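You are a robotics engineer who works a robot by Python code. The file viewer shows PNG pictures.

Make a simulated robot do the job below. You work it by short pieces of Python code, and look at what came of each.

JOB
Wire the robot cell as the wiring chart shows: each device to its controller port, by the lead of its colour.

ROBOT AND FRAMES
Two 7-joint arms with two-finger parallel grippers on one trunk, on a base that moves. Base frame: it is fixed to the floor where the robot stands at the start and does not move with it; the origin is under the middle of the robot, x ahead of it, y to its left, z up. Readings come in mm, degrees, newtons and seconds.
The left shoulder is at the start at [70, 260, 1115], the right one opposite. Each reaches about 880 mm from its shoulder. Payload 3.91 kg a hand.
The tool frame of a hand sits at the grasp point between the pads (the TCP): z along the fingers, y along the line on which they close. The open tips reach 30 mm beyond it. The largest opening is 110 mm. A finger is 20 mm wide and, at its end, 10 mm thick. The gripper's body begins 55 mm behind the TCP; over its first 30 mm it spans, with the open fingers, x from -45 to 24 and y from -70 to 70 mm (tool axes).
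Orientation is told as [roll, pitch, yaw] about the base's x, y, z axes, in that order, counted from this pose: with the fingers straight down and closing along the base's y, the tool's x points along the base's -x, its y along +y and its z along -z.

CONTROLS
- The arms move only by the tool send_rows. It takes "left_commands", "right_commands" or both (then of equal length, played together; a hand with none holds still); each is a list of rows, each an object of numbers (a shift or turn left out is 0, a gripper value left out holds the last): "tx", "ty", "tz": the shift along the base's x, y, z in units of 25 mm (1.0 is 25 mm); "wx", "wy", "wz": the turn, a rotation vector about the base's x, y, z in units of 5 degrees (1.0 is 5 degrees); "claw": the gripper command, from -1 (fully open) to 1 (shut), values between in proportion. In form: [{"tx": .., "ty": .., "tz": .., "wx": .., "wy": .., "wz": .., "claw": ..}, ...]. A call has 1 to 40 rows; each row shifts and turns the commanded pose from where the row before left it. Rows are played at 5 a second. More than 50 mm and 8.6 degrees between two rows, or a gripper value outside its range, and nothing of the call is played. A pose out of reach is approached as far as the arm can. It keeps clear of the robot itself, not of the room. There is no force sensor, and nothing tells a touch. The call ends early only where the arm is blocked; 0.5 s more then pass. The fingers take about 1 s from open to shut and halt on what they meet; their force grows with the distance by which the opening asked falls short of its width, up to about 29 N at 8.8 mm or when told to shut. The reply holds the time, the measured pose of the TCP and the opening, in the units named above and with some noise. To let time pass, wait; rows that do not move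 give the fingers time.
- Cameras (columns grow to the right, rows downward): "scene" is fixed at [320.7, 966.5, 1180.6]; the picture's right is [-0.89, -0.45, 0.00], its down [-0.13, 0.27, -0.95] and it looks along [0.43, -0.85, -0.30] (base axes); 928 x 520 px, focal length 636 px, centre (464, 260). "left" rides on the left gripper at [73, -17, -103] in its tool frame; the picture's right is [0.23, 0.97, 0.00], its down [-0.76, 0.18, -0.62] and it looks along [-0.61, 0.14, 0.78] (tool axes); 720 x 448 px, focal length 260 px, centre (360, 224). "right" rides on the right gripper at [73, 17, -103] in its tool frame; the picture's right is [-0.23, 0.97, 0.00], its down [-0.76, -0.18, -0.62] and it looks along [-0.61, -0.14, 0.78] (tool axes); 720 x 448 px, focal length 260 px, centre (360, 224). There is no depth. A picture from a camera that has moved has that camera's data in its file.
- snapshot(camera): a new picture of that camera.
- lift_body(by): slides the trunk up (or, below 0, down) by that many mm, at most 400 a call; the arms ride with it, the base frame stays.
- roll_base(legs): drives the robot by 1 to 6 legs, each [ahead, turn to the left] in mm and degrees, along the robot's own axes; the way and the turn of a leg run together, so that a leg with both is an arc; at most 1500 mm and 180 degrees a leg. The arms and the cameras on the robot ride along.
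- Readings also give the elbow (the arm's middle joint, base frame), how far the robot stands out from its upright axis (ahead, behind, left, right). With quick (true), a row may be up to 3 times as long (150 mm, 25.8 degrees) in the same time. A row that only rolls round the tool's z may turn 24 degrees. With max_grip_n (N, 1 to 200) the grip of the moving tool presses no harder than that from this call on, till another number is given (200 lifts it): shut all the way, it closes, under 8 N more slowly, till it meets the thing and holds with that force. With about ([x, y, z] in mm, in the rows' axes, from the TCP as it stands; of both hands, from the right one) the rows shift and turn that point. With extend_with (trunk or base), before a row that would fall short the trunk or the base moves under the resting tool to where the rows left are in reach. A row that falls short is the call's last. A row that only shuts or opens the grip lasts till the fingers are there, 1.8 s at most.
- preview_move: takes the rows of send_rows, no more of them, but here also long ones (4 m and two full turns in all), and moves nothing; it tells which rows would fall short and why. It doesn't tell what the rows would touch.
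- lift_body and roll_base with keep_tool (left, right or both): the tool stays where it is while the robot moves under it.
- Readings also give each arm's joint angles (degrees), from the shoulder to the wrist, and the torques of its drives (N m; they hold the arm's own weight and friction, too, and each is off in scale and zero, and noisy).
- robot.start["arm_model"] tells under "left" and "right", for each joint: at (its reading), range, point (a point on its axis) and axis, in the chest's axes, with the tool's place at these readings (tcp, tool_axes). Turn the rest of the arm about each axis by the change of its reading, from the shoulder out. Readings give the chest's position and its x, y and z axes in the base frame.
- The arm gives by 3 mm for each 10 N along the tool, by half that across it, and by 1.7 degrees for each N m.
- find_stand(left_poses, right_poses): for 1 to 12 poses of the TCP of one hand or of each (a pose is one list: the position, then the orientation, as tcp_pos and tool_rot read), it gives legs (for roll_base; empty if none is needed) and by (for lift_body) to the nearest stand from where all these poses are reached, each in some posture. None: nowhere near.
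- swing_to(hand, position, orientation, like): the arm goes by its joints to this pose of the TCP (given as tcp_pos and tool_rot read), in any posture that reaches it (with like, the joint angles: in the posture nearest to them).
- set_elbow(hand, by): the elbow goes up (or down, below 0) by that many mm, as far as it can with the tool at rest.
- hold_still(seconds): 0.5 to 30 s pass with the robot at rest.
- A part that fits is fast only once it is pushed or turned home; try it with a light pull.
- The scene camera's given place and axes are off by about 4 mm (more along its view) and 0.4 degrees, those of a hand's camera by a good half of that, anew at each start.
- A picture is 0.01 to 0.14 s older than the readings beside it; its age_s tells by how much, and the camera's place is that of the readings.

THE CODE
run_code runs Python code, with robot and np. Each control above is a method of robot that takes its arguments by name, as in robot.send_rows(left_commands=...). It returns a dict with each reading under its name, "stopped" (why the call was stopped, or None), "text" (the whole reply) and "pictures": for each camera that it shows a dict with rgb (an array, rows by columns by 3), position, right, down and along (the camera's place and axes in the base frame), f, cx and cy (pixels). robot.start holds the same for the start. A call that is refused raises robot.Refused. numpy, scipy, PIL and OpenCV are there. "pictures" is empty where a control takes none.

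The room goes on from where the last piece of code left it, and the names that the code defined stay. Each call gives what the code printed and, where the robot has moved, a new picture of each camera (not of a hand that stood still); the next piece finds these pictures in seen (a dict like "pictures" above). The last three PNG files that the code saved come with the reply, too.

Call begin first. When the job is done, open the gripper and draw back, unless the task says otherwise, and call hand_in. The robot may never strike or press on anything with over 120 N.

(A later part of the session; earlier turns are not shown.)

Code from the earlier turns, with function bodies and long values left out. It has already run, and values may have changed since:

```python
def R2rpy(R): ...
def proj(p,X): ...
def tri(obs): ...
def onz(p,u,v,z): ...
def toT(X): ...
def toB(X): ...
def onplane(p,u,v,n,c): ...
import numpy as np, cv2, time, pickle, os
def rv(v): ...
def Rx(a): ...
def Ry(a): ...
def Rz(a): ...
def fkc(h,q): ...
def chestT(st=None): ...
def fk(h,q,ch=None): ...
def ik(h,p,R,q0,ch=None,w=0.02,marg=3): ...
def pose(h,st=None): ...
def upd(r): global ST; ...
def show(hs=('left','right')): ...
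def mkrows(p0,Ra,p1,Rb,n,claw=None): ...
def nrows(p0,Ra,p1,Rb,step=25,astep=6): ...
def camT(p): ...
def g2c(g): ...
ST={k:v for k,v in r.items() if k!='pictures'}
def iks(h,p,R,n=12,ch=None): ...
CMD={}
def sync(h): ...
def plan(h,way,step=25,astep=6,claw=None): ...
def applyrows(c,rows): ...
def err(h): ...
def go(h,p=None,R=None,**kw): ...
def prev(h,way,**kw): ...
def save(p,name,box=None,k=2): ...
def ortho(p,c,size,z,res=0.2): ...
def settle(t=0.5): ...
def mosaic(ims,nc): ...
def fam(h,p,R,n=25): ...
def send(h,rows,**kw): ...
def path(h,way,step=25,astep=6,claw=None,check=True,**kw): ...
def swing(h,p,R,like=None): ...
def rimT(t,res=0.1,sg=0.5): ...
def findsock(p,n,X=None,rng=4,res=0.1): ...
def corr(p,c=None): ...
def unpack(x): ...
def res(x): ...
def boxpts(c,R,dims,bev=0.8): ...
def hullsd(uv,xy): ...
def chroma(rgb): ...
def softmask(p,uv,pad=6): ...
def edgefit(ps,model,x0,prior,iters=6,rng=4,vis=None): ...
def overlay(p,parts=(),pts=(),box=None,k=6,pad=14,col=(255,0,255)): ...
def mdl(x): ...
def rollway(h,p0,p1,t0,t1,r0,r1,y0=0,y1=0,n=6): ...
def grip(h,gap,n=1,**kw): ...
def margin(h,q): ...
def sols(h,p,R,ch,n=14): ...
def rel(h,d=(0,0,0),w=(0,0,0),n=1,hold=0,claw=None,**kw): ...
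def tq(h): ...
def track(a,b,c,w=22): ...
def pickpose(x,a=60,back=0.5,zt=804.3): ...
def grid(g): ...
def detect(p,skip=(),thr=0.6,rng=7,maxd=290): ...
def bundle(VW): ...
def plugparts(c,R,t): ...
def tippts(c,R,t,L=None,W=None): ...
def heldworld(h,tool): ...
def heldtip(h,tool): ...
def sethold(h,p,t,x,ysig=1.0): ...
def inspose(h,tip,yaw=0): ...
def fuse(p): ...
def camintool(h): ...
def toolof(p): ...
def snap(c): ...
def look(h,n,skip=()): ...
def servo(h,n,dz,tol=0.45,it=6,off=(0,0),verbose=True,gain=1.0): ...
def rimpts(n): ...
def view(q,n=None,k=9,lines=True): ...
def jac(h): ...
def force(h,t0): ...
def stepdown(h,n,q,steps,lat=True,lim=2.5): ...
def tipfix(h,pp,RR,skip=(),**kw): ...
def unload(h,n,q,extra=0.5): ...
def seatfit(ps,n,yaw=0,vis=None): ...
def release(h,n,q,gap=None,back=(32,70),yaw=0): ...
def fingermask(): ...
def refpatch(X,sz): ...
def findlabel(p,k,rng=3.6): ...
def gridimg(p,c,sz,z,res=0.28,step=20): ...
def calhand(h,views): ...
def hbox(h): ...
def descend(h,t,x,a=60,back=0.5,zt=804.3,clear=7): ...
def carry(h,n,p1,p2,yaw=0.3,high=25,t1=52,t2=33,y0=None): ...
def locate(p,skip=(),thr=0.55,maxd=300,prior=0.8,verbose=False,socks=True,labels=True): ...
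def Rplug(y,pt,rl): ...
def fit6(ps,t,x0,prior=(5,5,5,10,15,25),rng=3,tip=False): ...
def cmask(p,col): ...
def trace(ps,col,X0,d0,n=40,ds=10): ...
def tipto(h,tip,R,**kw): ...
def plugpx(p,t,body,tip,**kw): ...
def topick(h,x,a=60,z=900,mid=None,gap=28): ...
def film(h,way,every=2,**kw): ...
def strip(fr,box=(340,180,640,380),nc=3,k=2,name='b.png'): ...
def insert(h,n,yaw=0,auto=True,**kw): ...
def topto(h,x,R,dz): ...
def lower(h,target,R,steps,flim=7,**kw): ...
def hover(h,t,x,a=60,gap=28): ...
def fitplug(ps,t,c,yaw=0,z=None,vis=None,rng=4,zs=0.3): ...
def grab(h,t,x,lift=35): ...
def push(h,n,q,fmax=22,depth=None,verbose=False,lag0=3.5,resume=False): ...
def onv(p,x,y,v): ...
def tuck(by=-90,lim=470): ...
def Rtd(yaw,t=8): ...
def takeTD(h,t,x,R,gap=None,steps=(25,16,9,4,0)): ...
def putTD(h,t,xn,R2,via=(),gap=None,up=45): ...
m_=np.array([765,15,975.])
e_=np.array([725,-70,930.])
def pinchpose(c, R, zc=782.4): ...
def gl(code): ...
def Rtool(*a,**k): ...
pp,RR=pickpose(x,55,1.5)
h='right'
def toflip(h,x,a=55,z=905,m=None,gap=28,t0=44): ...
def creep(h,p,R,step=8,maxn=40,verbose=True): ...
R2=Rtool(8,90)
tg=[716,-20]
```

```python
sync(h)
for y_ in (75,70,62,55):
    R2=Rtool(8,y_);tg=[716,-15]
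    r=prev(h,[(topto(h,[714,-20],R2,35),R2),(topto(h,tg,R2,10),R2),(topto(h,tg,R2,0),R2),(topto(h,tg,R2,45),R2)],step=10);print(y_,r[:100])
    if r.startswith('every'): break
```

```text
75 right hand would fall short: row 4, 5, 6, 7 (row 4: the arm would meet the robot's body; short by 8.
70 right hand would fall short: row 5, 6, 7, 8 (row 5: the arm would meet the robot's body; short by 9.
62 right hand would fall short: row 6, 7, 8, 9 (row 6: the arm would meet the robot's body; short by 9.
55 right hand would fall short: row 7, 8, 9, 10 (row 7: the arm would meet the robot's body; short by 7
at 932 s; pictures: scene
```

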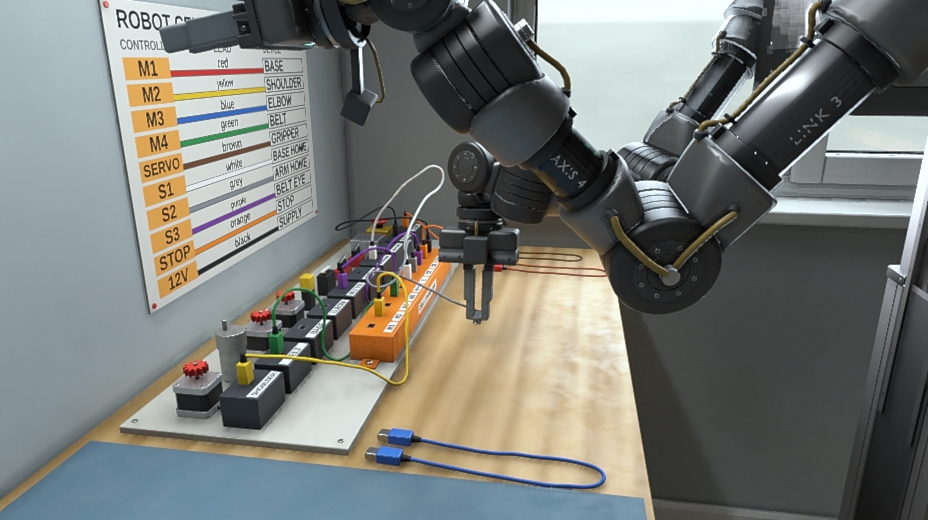

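```python
upd(robot.set_elbow(hand='right',by=-40));sync(h);show([h])
for y_ in (90,80,70):
    R2=Rtool(8,y_);tg=[716,-15]
    r=prev(h,[(topto(h,[714,-20],R2,35),R2),(topto(h,tg,R2,10),R2),(topto(h,tg,R2,0),R2),(topto(h,tg,R2,45),R2)],step=10);print(y_,r[:100])
    if r.startswith('every'): break
```

```text
right p [714.09 -24.86 849.9 ] z [-0.    0.14 -0.99] x [ 0.   -0.99 -0.14] gap 10.9 q [29.1, -10.8, -40.9, 72.5, 71.2, -108.3, -118.2] elb [ 480. -167. 1001.]
90 right hand would fall short: row 2, 3, 4, 5 (row 2: the arm would meet the robot's body; short by 9.
80 right hand would fall short: row 3, 4, 5, 6 (row 3: the arm would meet the robot's body; short by 9.
70 right hand would fall short: row 5, 6, 7, 8 (row 5: the arm would meet the robot's body; short by 9.
at 933 s; pictures: scene
```

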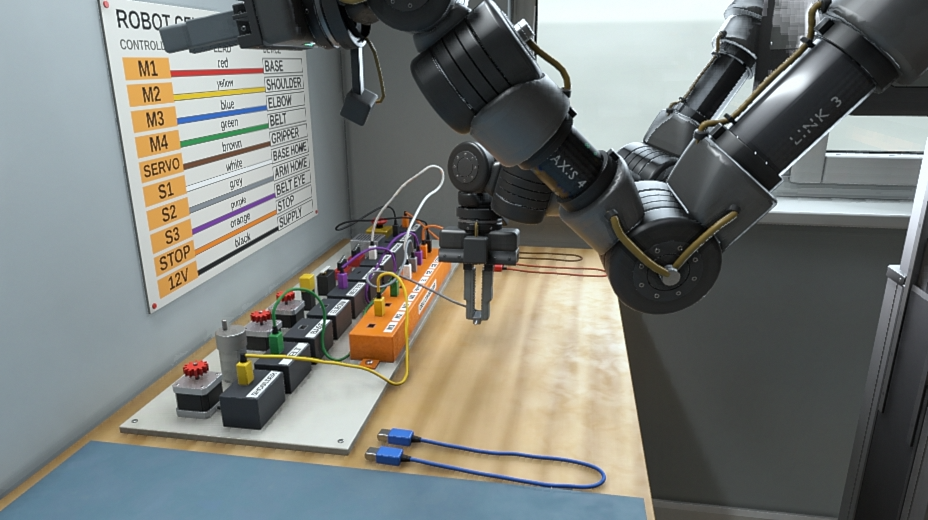

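```python
def trunk(by):
    upd(robot.lift_body(by=by));sync('left');sync('right')
trunk(-22);show([h]);pc=locate(snap(h));z_=toolof(pc)[0][2];print(toolof(pc)[0],ST['chest position'] if 'chest position' in ST else '')
tq0=tq(h)
trunk(-(z_-820));pc=locate(snap(h));z_=toolof(pc)[0][2];print(toolof(pc)[0],force(h,tq0))
```

```text
right p [716.65 -24.69 826.5 ] z [-0.    0.14 -0.99] x [ 0.   -0.99 -0.14] gap 10.9 q [28.2, -11.2, -39.1, 73.0, 67.7, -107.0, -116.2] elb [ 475. -166.  981.]
[715.06 -23.76 826.41] [198.0, 59.0, 1292.8]
[715.58 -23.58 820.8 ] [ 1.14  1.26 -1.32]
at 935 s; pictures: scene, right, left
```

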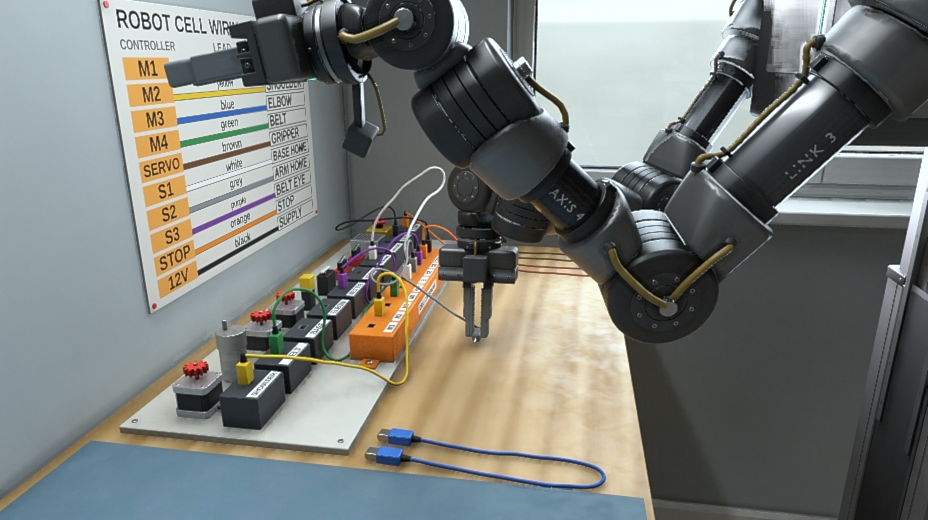

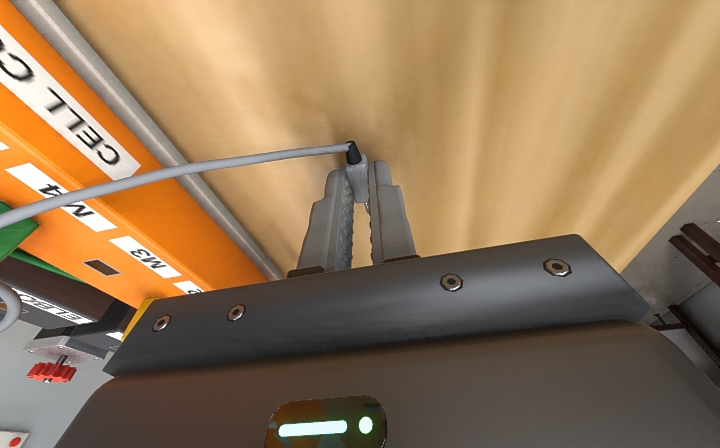

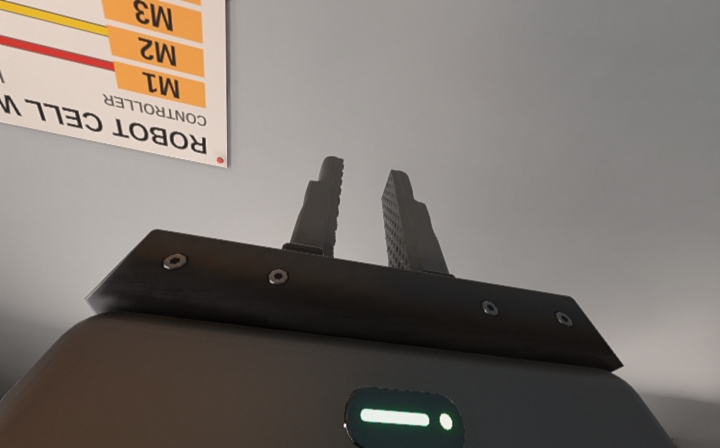

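```python
trunk(-4.5);pc=locate(snap(h));print(toolof(pc)[0],force(h,tq0))
grip(h,17);grip(h,24)
trunk(45);show([h])
p1=locate(snap(h));save(overlay(p1,box=(200,40,520,280),k=4),'a.png',k=1)
```

```text
[714.95 -23.95 816.09] [-0.31 -0.6   1.79]
right p [715.91 -25.41 861.1 ] z [-0.    0.14 -0.99] x [ 0.   -0.99 -0.14] gap 23.9 q [28.7, -10.6, -40.4, 73.6, 68.6, -108.3, -116.0] elb [ 475. -172. 1012.]
at 938 s; pictures: scene, right, left, a.png
```

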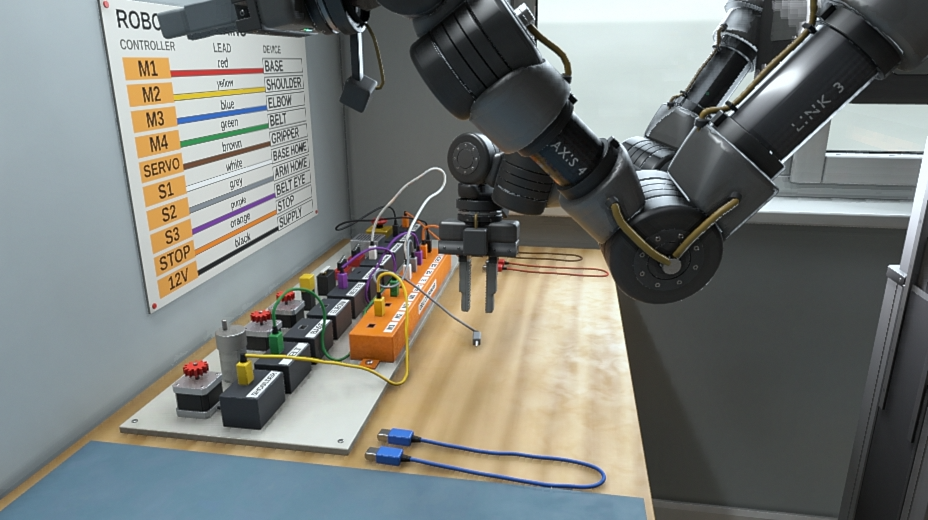

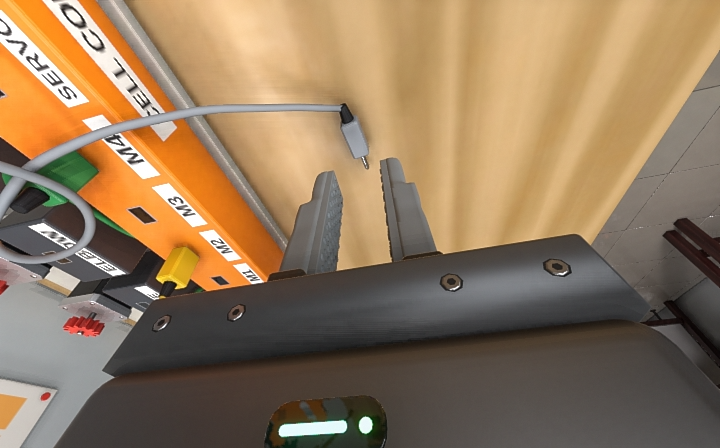

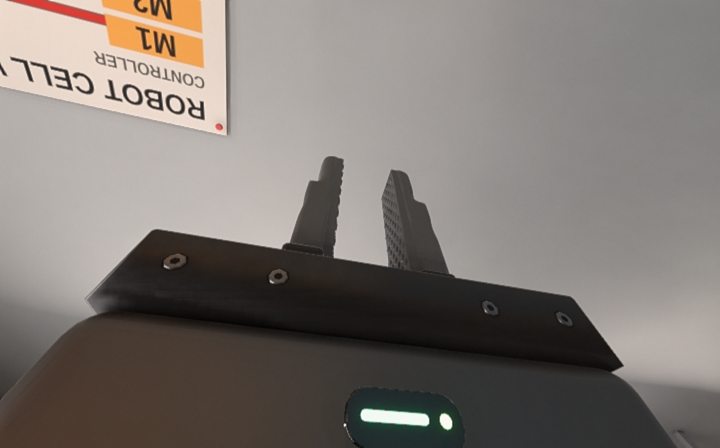

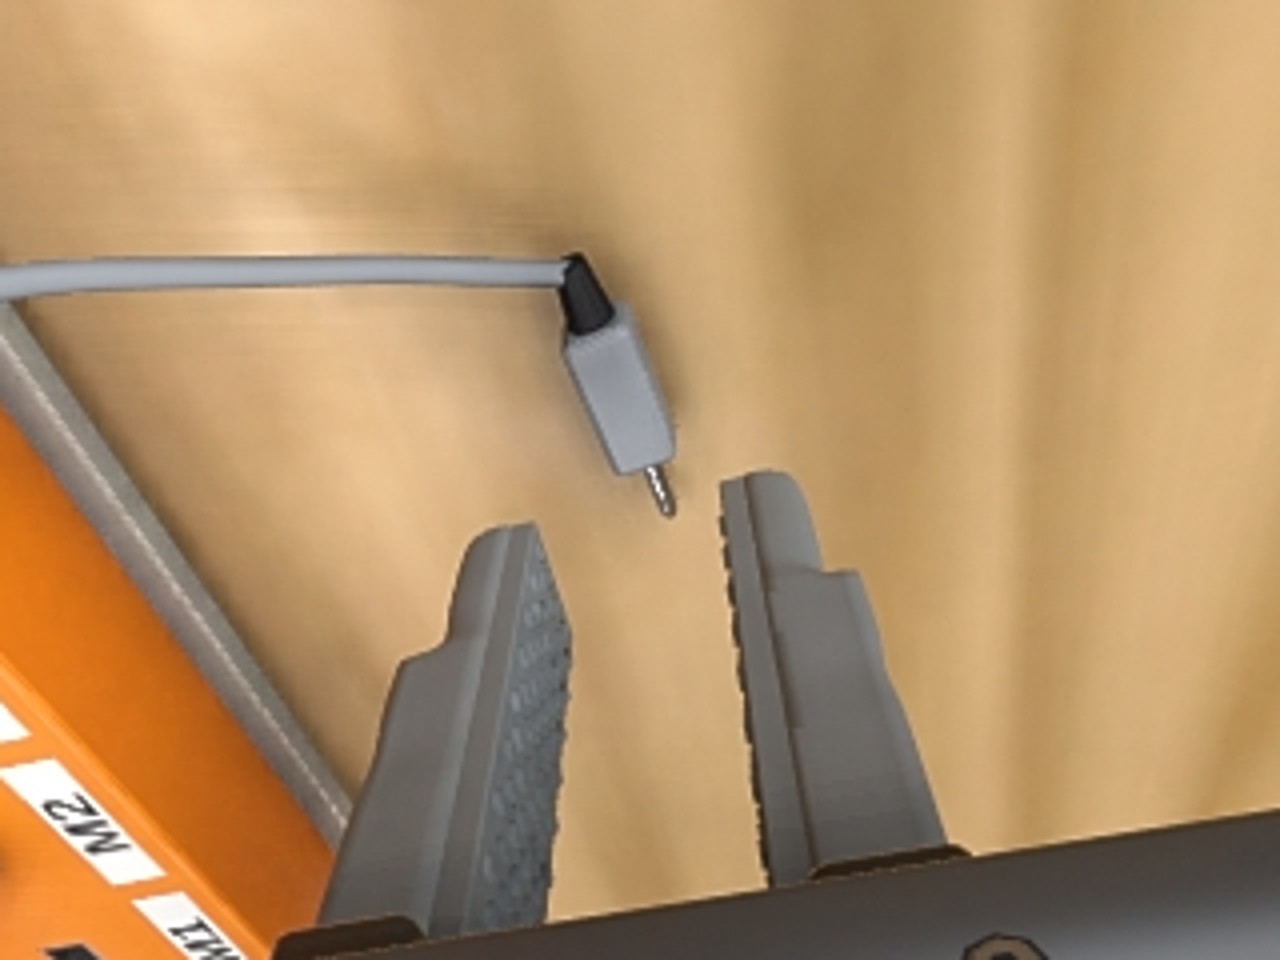

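```python
x,e,m=plugpx(p1,'jack',(354,137),(367,168));print(x,e)
way=[([716,-35,870],Rtool(8,65)),([720,-70,885],Ry(-15)@Rtool(0,35)),([730,-100,920],Rtool(35,5))]
print(prev(h,way,step=15))
path(h,way,step=15);show([h])
m_=np.array([740,-90,940.]);e_=np.array([730,-50,925.])
pp,RR=pickpose(x,55,1.5);print(pp)
way=[(m_,Rtool(44,0))]+rollway(h,m_,e_,44,53,0,180,0,0,n=9)+[([720,-35,915],Rtool(53,y_,True)) for y_ in (20,40,60,80)]+[(pp+[0,0,70],RR)]
print(prev(h,way+[(pp,RR)],astep=8))
```

```text
[716.75 -23.39 787.5   97.35] 0.16860153127071031
right hand would fall short: row 11 (row 11: the arm would meet the robot's body; short by 5.0 mm and 4.0 degrees; another posture of the arm reaches the last pose; with extend_with the robot looks for a place from which the rows are in reach)
right hand would fall short: row 11 (row 11: the arm would meet the robot's body; short by 5.0 mm and 4.0 degrees; another posture of the arm reaches the last pose; with extend_with the robot looks for a place from which the rows are in reach)
Traceback (most recent call last):
  File "code181", line 5, in <module>
    path(h,way,step=15);show([h])
    ~~~~^^^^^^^^^^^^^^^
RuntimeError: preview
at 938 s; pictures: scene
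```

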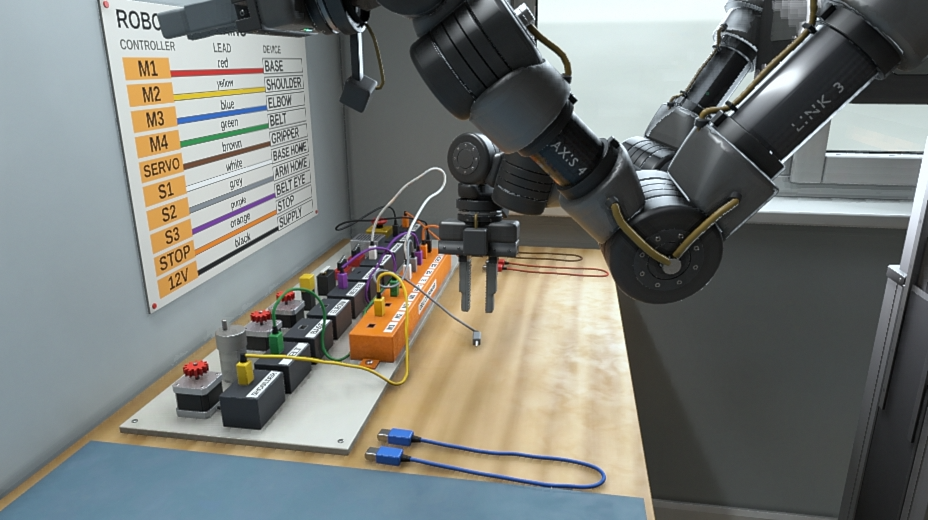

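```python
cands=[[([716,-35,870],Ry(-10)@Rtool(8,70)),([720,-70,880],Ry(-28)@Rtool(0,45)),([730,-100,915],Rtool(40,5))],
[([716,-50,870],Ry(-20)@Rtool(8,85)),([720,-80,885],Ry(-38)@Rtool(0,50)),([730,-100,915],Rtool(42,5))],
[([716,-80,865],Rtool(8,80)),([720,-110,875],Ry(-28)@Rtool(0,45)),([730,-110,915],Rtool(42,5))]]
good=None
for w_ in cands:
    r=prev(h,w_,step=15);print(r[:120])
    if r.startswith('every'): good=w_;break
if good:
    path(h,good,step=15);show([h])
    m_=np.array([740,-90,940.]);e_=np.array([730,-50,925.])
    pp,RR=pickpose(x,55,1.5);print(pp)
    way=[(m_,Rtool(44,0))]+rollway(h,m_,e_,44,53,0,180,0,0,n=9)+[([720,-35,915],Rtool(53,y_,True)) for y_ in (20,40,60,80)]+[(pp+[0,0,70],RR)]
    print(prev(h,way+[(pp,RR)],astep=8))
```

```text
every row is in reach
right p [730.71 -98.19 915.6 ] z [ 0.64  0.06 -0.77] x [-0.76 -0.07 -0.64] gap 23.9 q [15.3, 1.4, -46.5, 105.8, 71.4, -74.9, -31.1] elb [ 396. -248.  965.]
[719.35 -43.56 806.04]
every row is in reach
at 942 s; pictures: scene, right
```

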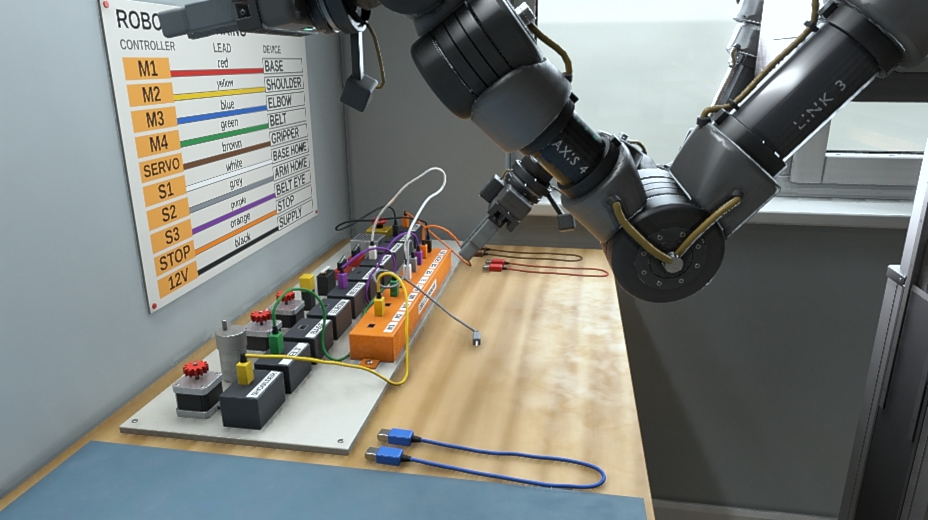

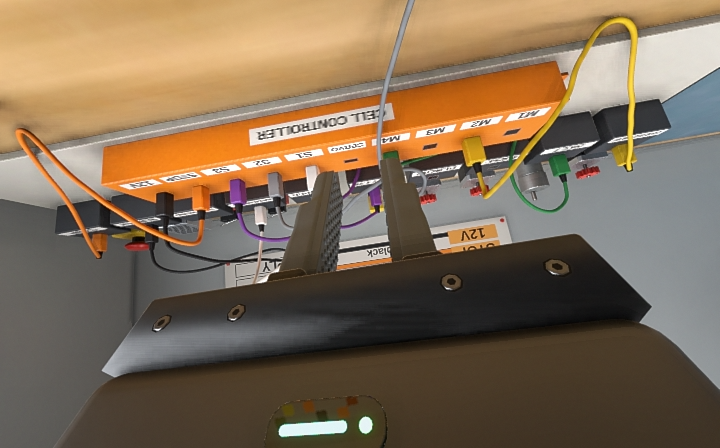

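```python
for w in way:
    path(h,[w],astep=8,step=25,claw=g2c(28));print(ST['stands out'][3],end=' ')
    if ST['stands out'][3]>530: print('stop');break
show([h])
```

```text
324.0 323.0 323.0 323.0 323.0 323.0 325.0 328.0 329.0 right hand would fall short: row 1, 3 (row 1: joint 5, 7 at its end (1 is at the shoulder); short by 2.0 mm and 3.0 degrees; another posture of the arm reaches the last pose; with extend_with the robot looks for a place from which the rows are in reach)
Traceback (most recent call last):
  File "code183", line 3, in <module>
    path(h,[w],astep=8,step=25,claw=g2c(28));print(ST['stands out'][3],end=' ')
    ~~~~^^^^^^^^^^^^^^^^^^^^^^^^^^^^^^^^^^^^
RuntimeError: preview
at 951 s; pictures: scene, right
```

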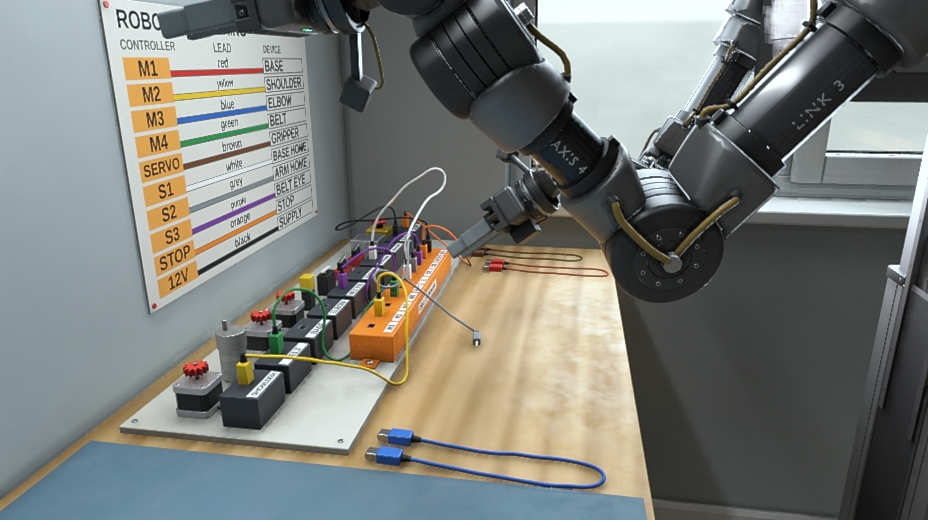

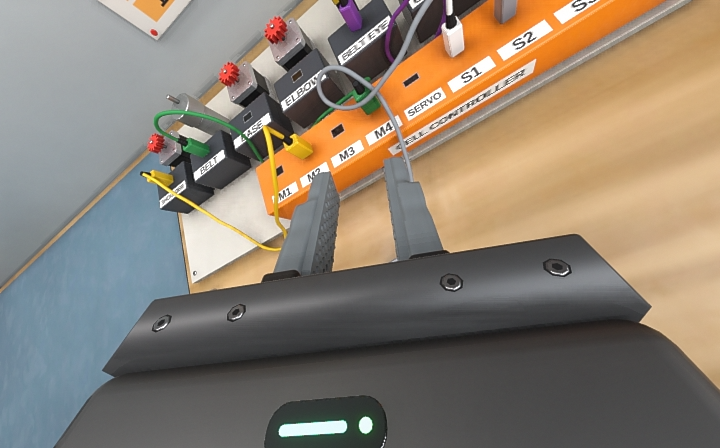

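```python
show([h])
upd(robot.set_elbow(hand='right',by=90));sync(h);show([h]);print(ST['stands out'])
rest=way[9:]
print(prev(h,rest+[(pp,RR)],astep=8))
```

```text
right p [730.47 -54.35 925.8 ] z [ 0.79 -0.   -0.61] x [ 0.58 -0.34  0.74] gap 27.9 q [24.4, 4.3, -71.4, 100.4, 83.7, -64.9, -173.4] elb [ 443. -257.  983.]
right p [730.95 -54.49 925.7 ] z [ 0.79 -0.   -0.61] x [ 0.58 -0.34  0.74] gap 27.9 q [24.4, 4.3, -71.3, 100.4, 83.6, -65.0, -173.3] elb [ 443. -257.  983.]
[727.0, 284.0, 356.0, 329.0]
right hand would fall short: row 1, 3 (row 1: joint 5, 7 at its end (1 is at the shoulder); short by 2.0 mm and 3.0 degrees; another posture of the arm reaches the last pose; with extend_with the robot looks for a place from which the rows are in reach)
at 952 s; pictures: scene
```

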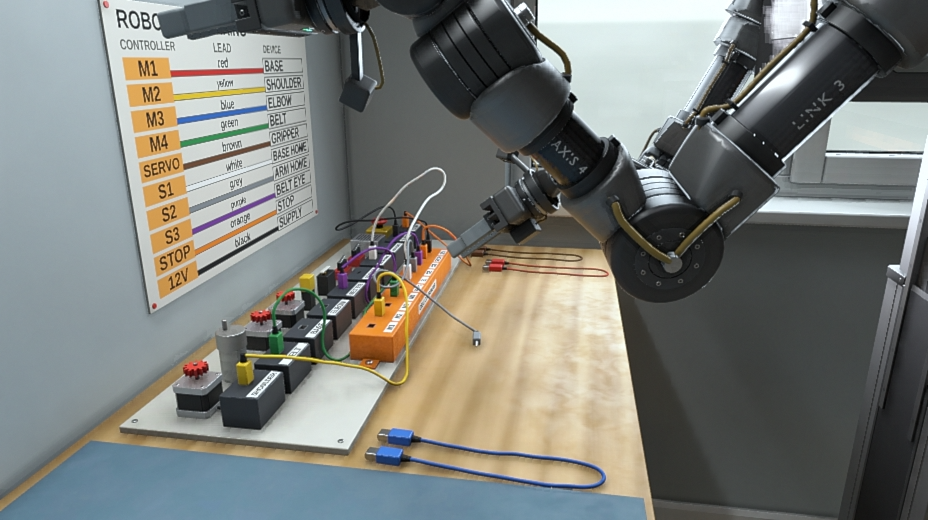

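```python
good=None
for nm,w0 in [('yaw20',[([725,-45,925],Rtool(53,20,False,0) @ np.eye(3))]),]: pass
Rc=CMD[h][1].copy()
cands={'yaw first':[([725,-45,925],Rz(25)@Rc),([720,-35,915],Rtool(53,40,True))],
 'yaw first 45':[([725,-45,925],Rz(45)@Rc),([720,-35,915],Rtool(53,60,True))],
 'direct40':[([720,-35,915],Rtool(53,40,True))],
 'right':[([730,-110,925],Rc),([730,-110,925],Rtool(53,0,True)),([720,-35,915],Rtool(53,40,True))]}
for k_,w_ in cands.items():
    r=prev(h,w_+[([720,-35,915],Rtool(53,60,True)),([720,-35,915],Rtool(53,80,True)),(pp+[0,0,70],RR),(pp,RR)],astep=6);print(k_,r[:150])
```

```text
yaw first every row is in reach
yaw first 45 every row is in reach
direct40 every row is in reach
right every row is in reach
at 952 s; pictures: scene
```

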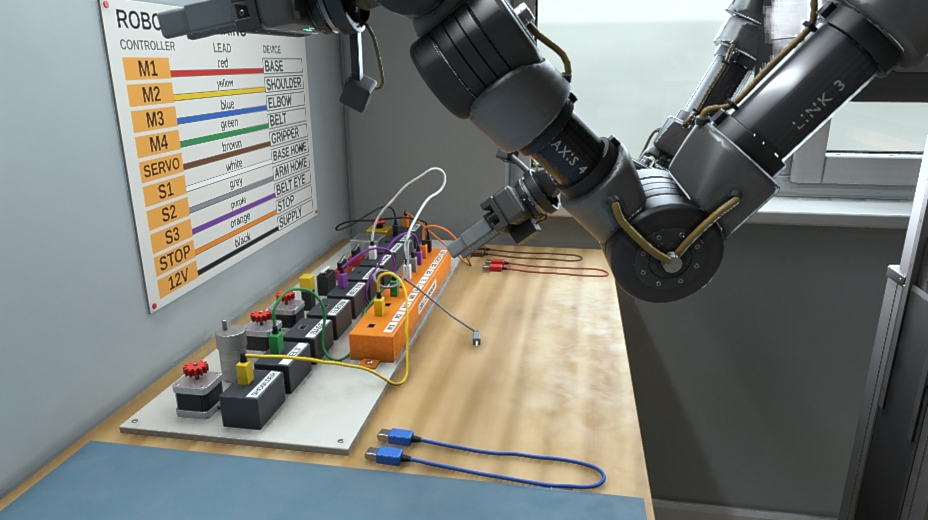

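```python
for w in cands['yaw first']+[([720,-25,915],Rtool(53,60,True)),([720,-25,905],Rtool(53,80,True)),(pp+[0,0,70],RR)]:
    path(h,[w],astep=6,step=25);print(ST['stands out'][3],end=' ')
    if ST['stands out'][3]>530: print('stop');break
show([h])
```

```text
418.0 464.0 480.0 481.0 464.0 right p [715.93 -42.65 874.3 ] z [-0.1   0.81 -0.57] x [-0.07  0.57  0.82] gap 27.9 q [45.8, 22.5, -61.0, 70.0, -59.5, 10.9, -159.2] elb [ 546. -380. 1085.]
at 959 s; pictures: scene, right
```

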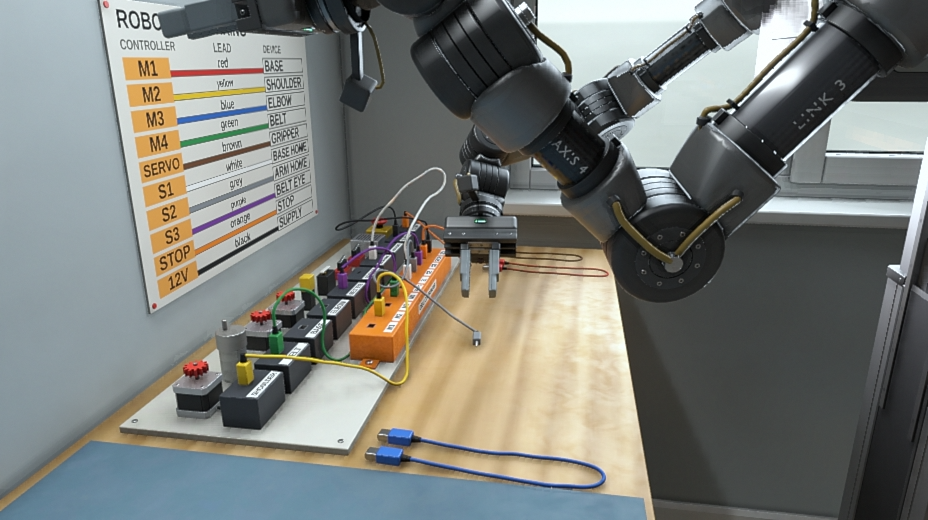

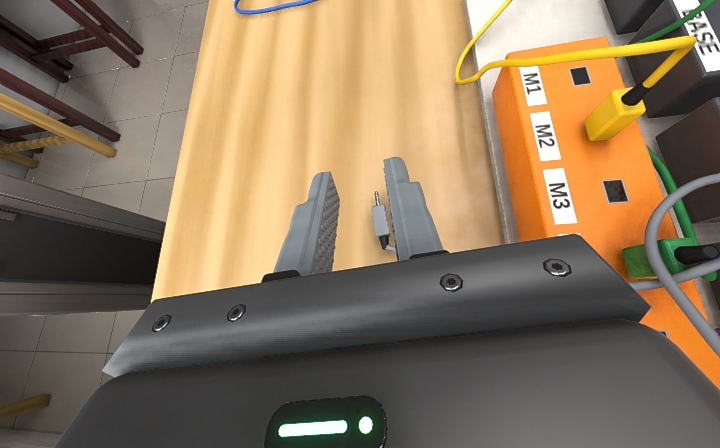

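```python
x,im0=hover(h,'jack',x,a=55);print(x)
x2,im=descend(h,'jack',x,a=55,back=1.5);print(x2);show([h]);print(ST['stands out'])
save(mosaic([im0,im],2),'a.png',k=1)
```

```text
plug [716.52 -23.04 787.5   97.26] 0.31 46 marks 7
[716.52 -23.04 787.5   97.26]
off [-0.36 -0.74 -0.85] F [ 0.6  1.5 -1.4]
plug [716.79 -22.62 787.5   98.51] 0.24
[716.79 -22.62 787.5   98.51]
right p [719.9  -45.41 805.3 ] z [-0.1   0.81 -0.57] x [-0.06  0.57  0.82] gap 18.5 q [49.8, 19.2, -81.5, 56.5, -43.5, 25.0, -159.6] elb [ 559. -356. 1093.]
[727.0, 284.0, 356.0, 431.0]
at 964 s; pictures: scene, right, a.png
```

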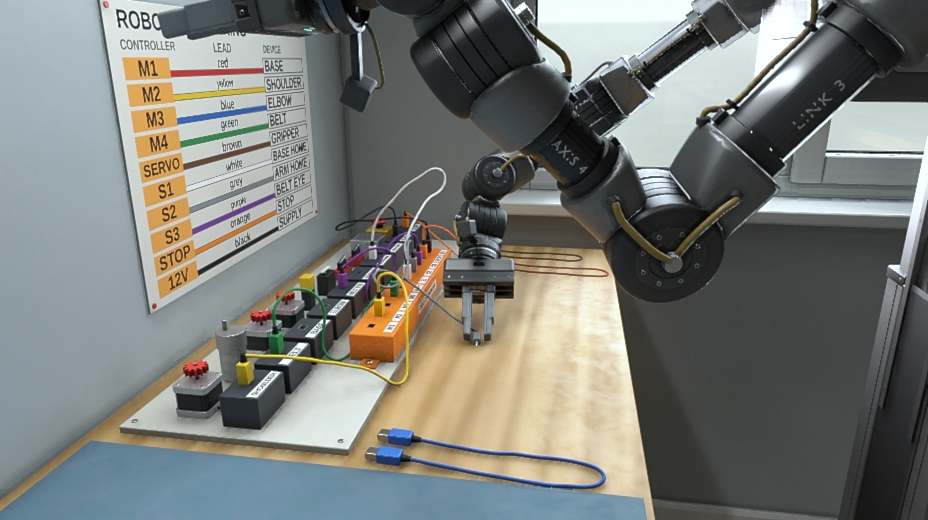

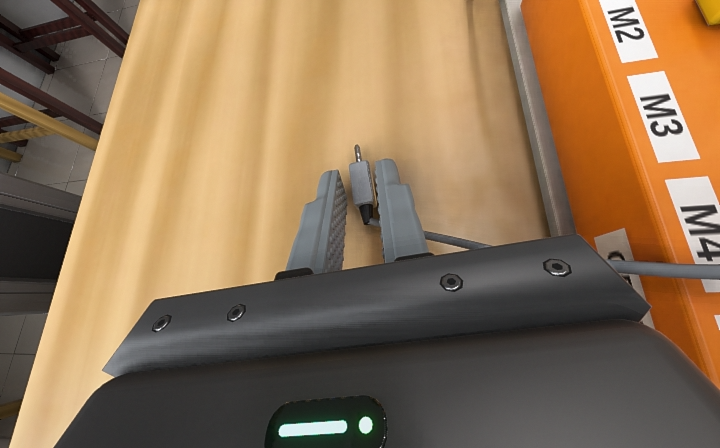

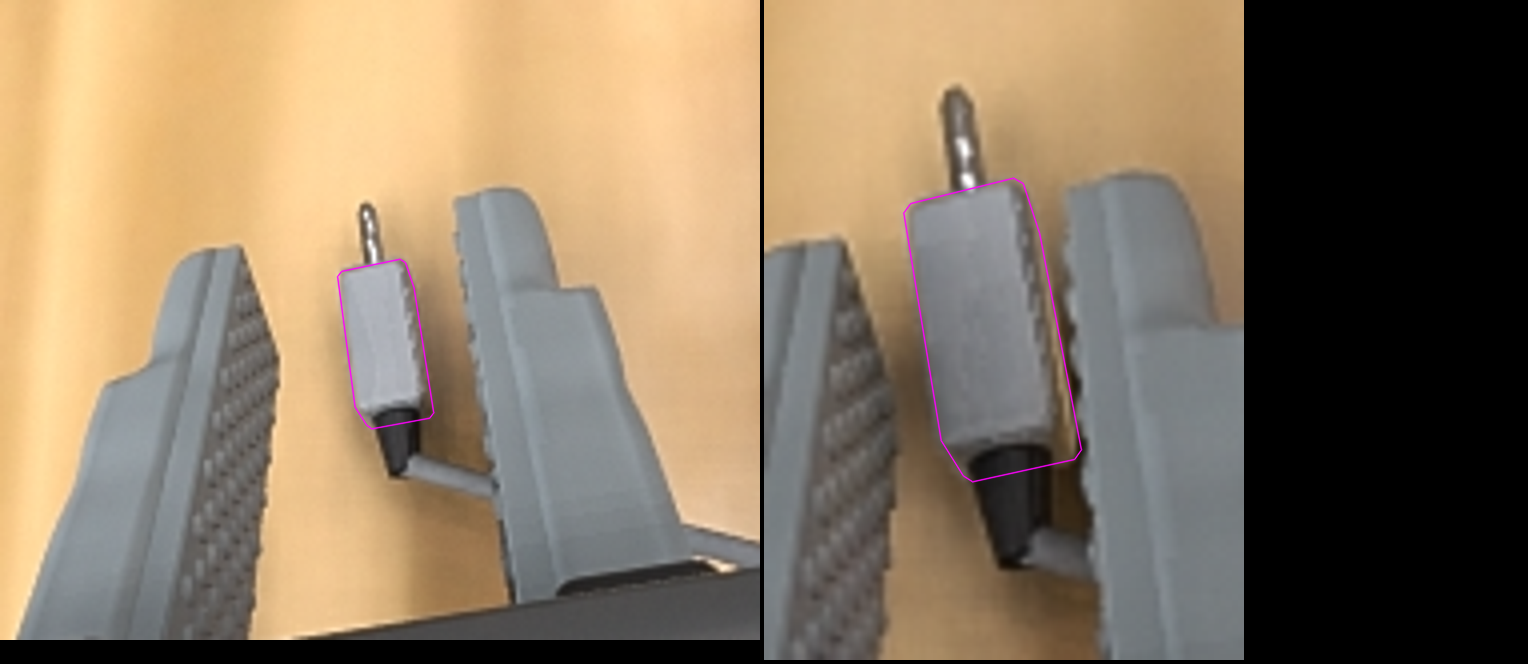

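```python
ims=grab(h,'jack',x2)
save(mosaic(ims,2),'a.png',k=1)
way=[([715,-30,900],Rtool(55,90,True)),([712,-35,925],Rtool(55,60,True)),([710,-55,930],Rtool(55,30,True)),([710,-100,935],Rtool(55,0,True))]
print(prev(h,way))
fr=film(h,way,every=1,astep=6,step=20);show([h]);print(ST['stands out'])
strip(fr,box=(340,160,600,360),nc=2,k=3)
```

```text
gap 10.9 hold (array([-0.21, -0.04]), 0.17433865640828888, 32) [-2.12 -0.24 27.69] marks 3
gap 10.9
every row is in reach
right p [708.83 -99.73 935.1 ] z [ 0.82  0.   -0.57] x [0.57 0.   0.82] gap 10.9 q [70.2, 19.8, -129.0, 114.5, 26.6, -89.7, -80.5] elb [ 618. -365. 1186.]
[727.0, 284.0, 356.0, 440.0]
at 974 s; pictures: scene, right, a.png, b.png
```

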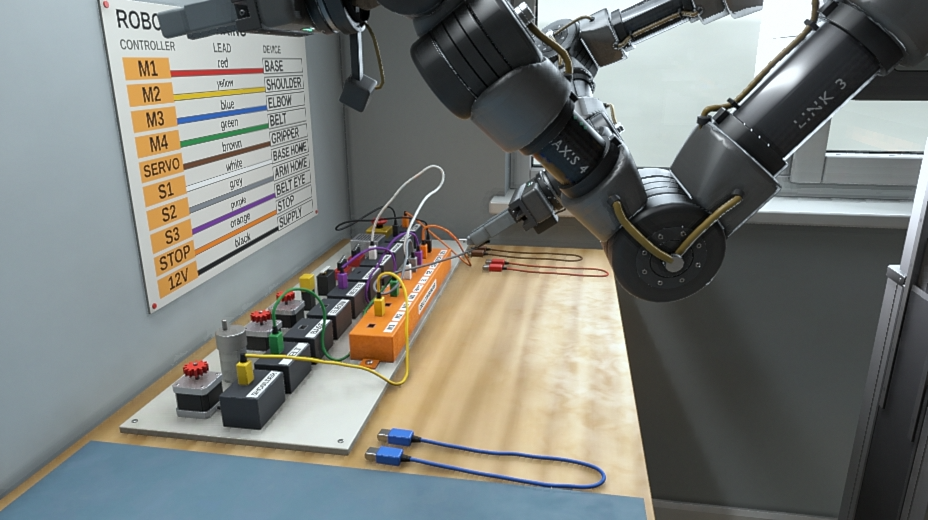

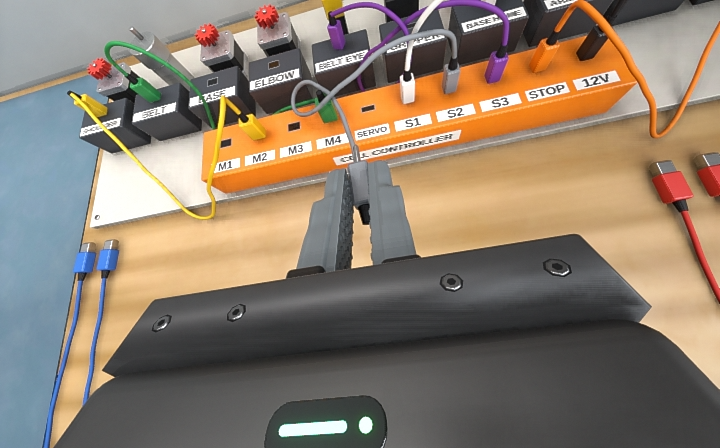

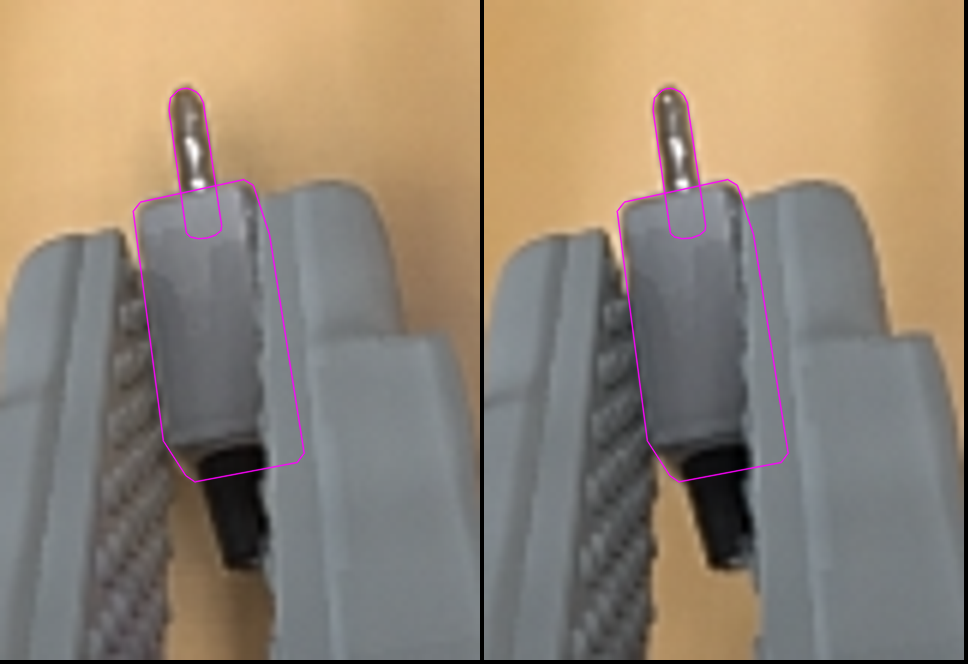

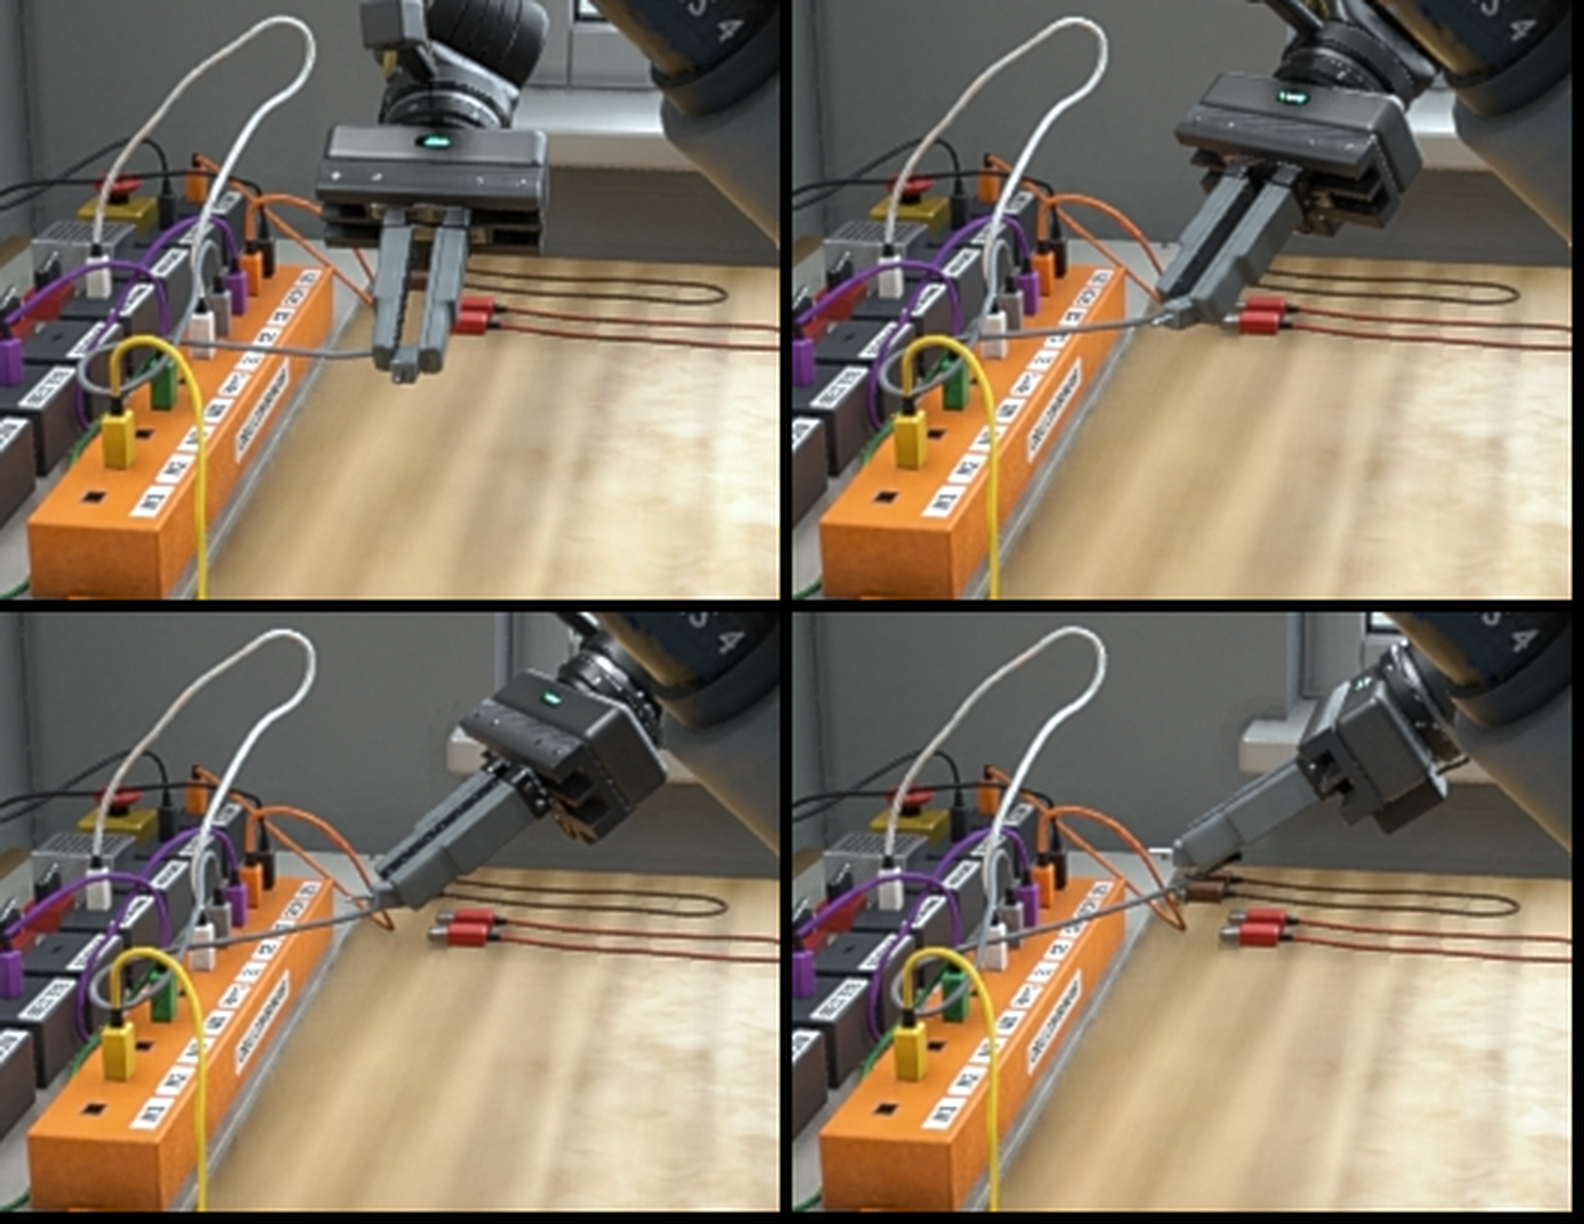

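```python
p1_=np.array([695,-125,975.]);p2_=np.array([735,-215,965.])
way=[(p1_,Rtool(56,0,True))]+rollway(h,p1_,p2_,56,42,180,0,0,0,n=9)
print(prev(h,way))
fr=film(h,way,every=1,astep=8,step=20);show([h]);print(ST['stands out'])
strip([fr[i] for i in (0,2,4,6,8,9)],box=(340,140,600,340),nc=3,k=2.3)
```

```text
every row is in reach
right p [ 735.79 -214.21  966.4 ] z [ 0.67 -0.   -0.74] x [-0.74 -0.01 -0.67] gap 10.9 q [19.9, 20.9, -48.2, 118.3, 68.4, -86.0, -17.1] elb [ 420. -371.  994.]
[727.0, 284.0, 356.0, 449.0]
at 986 s; pictures: scene, right, b.png
```

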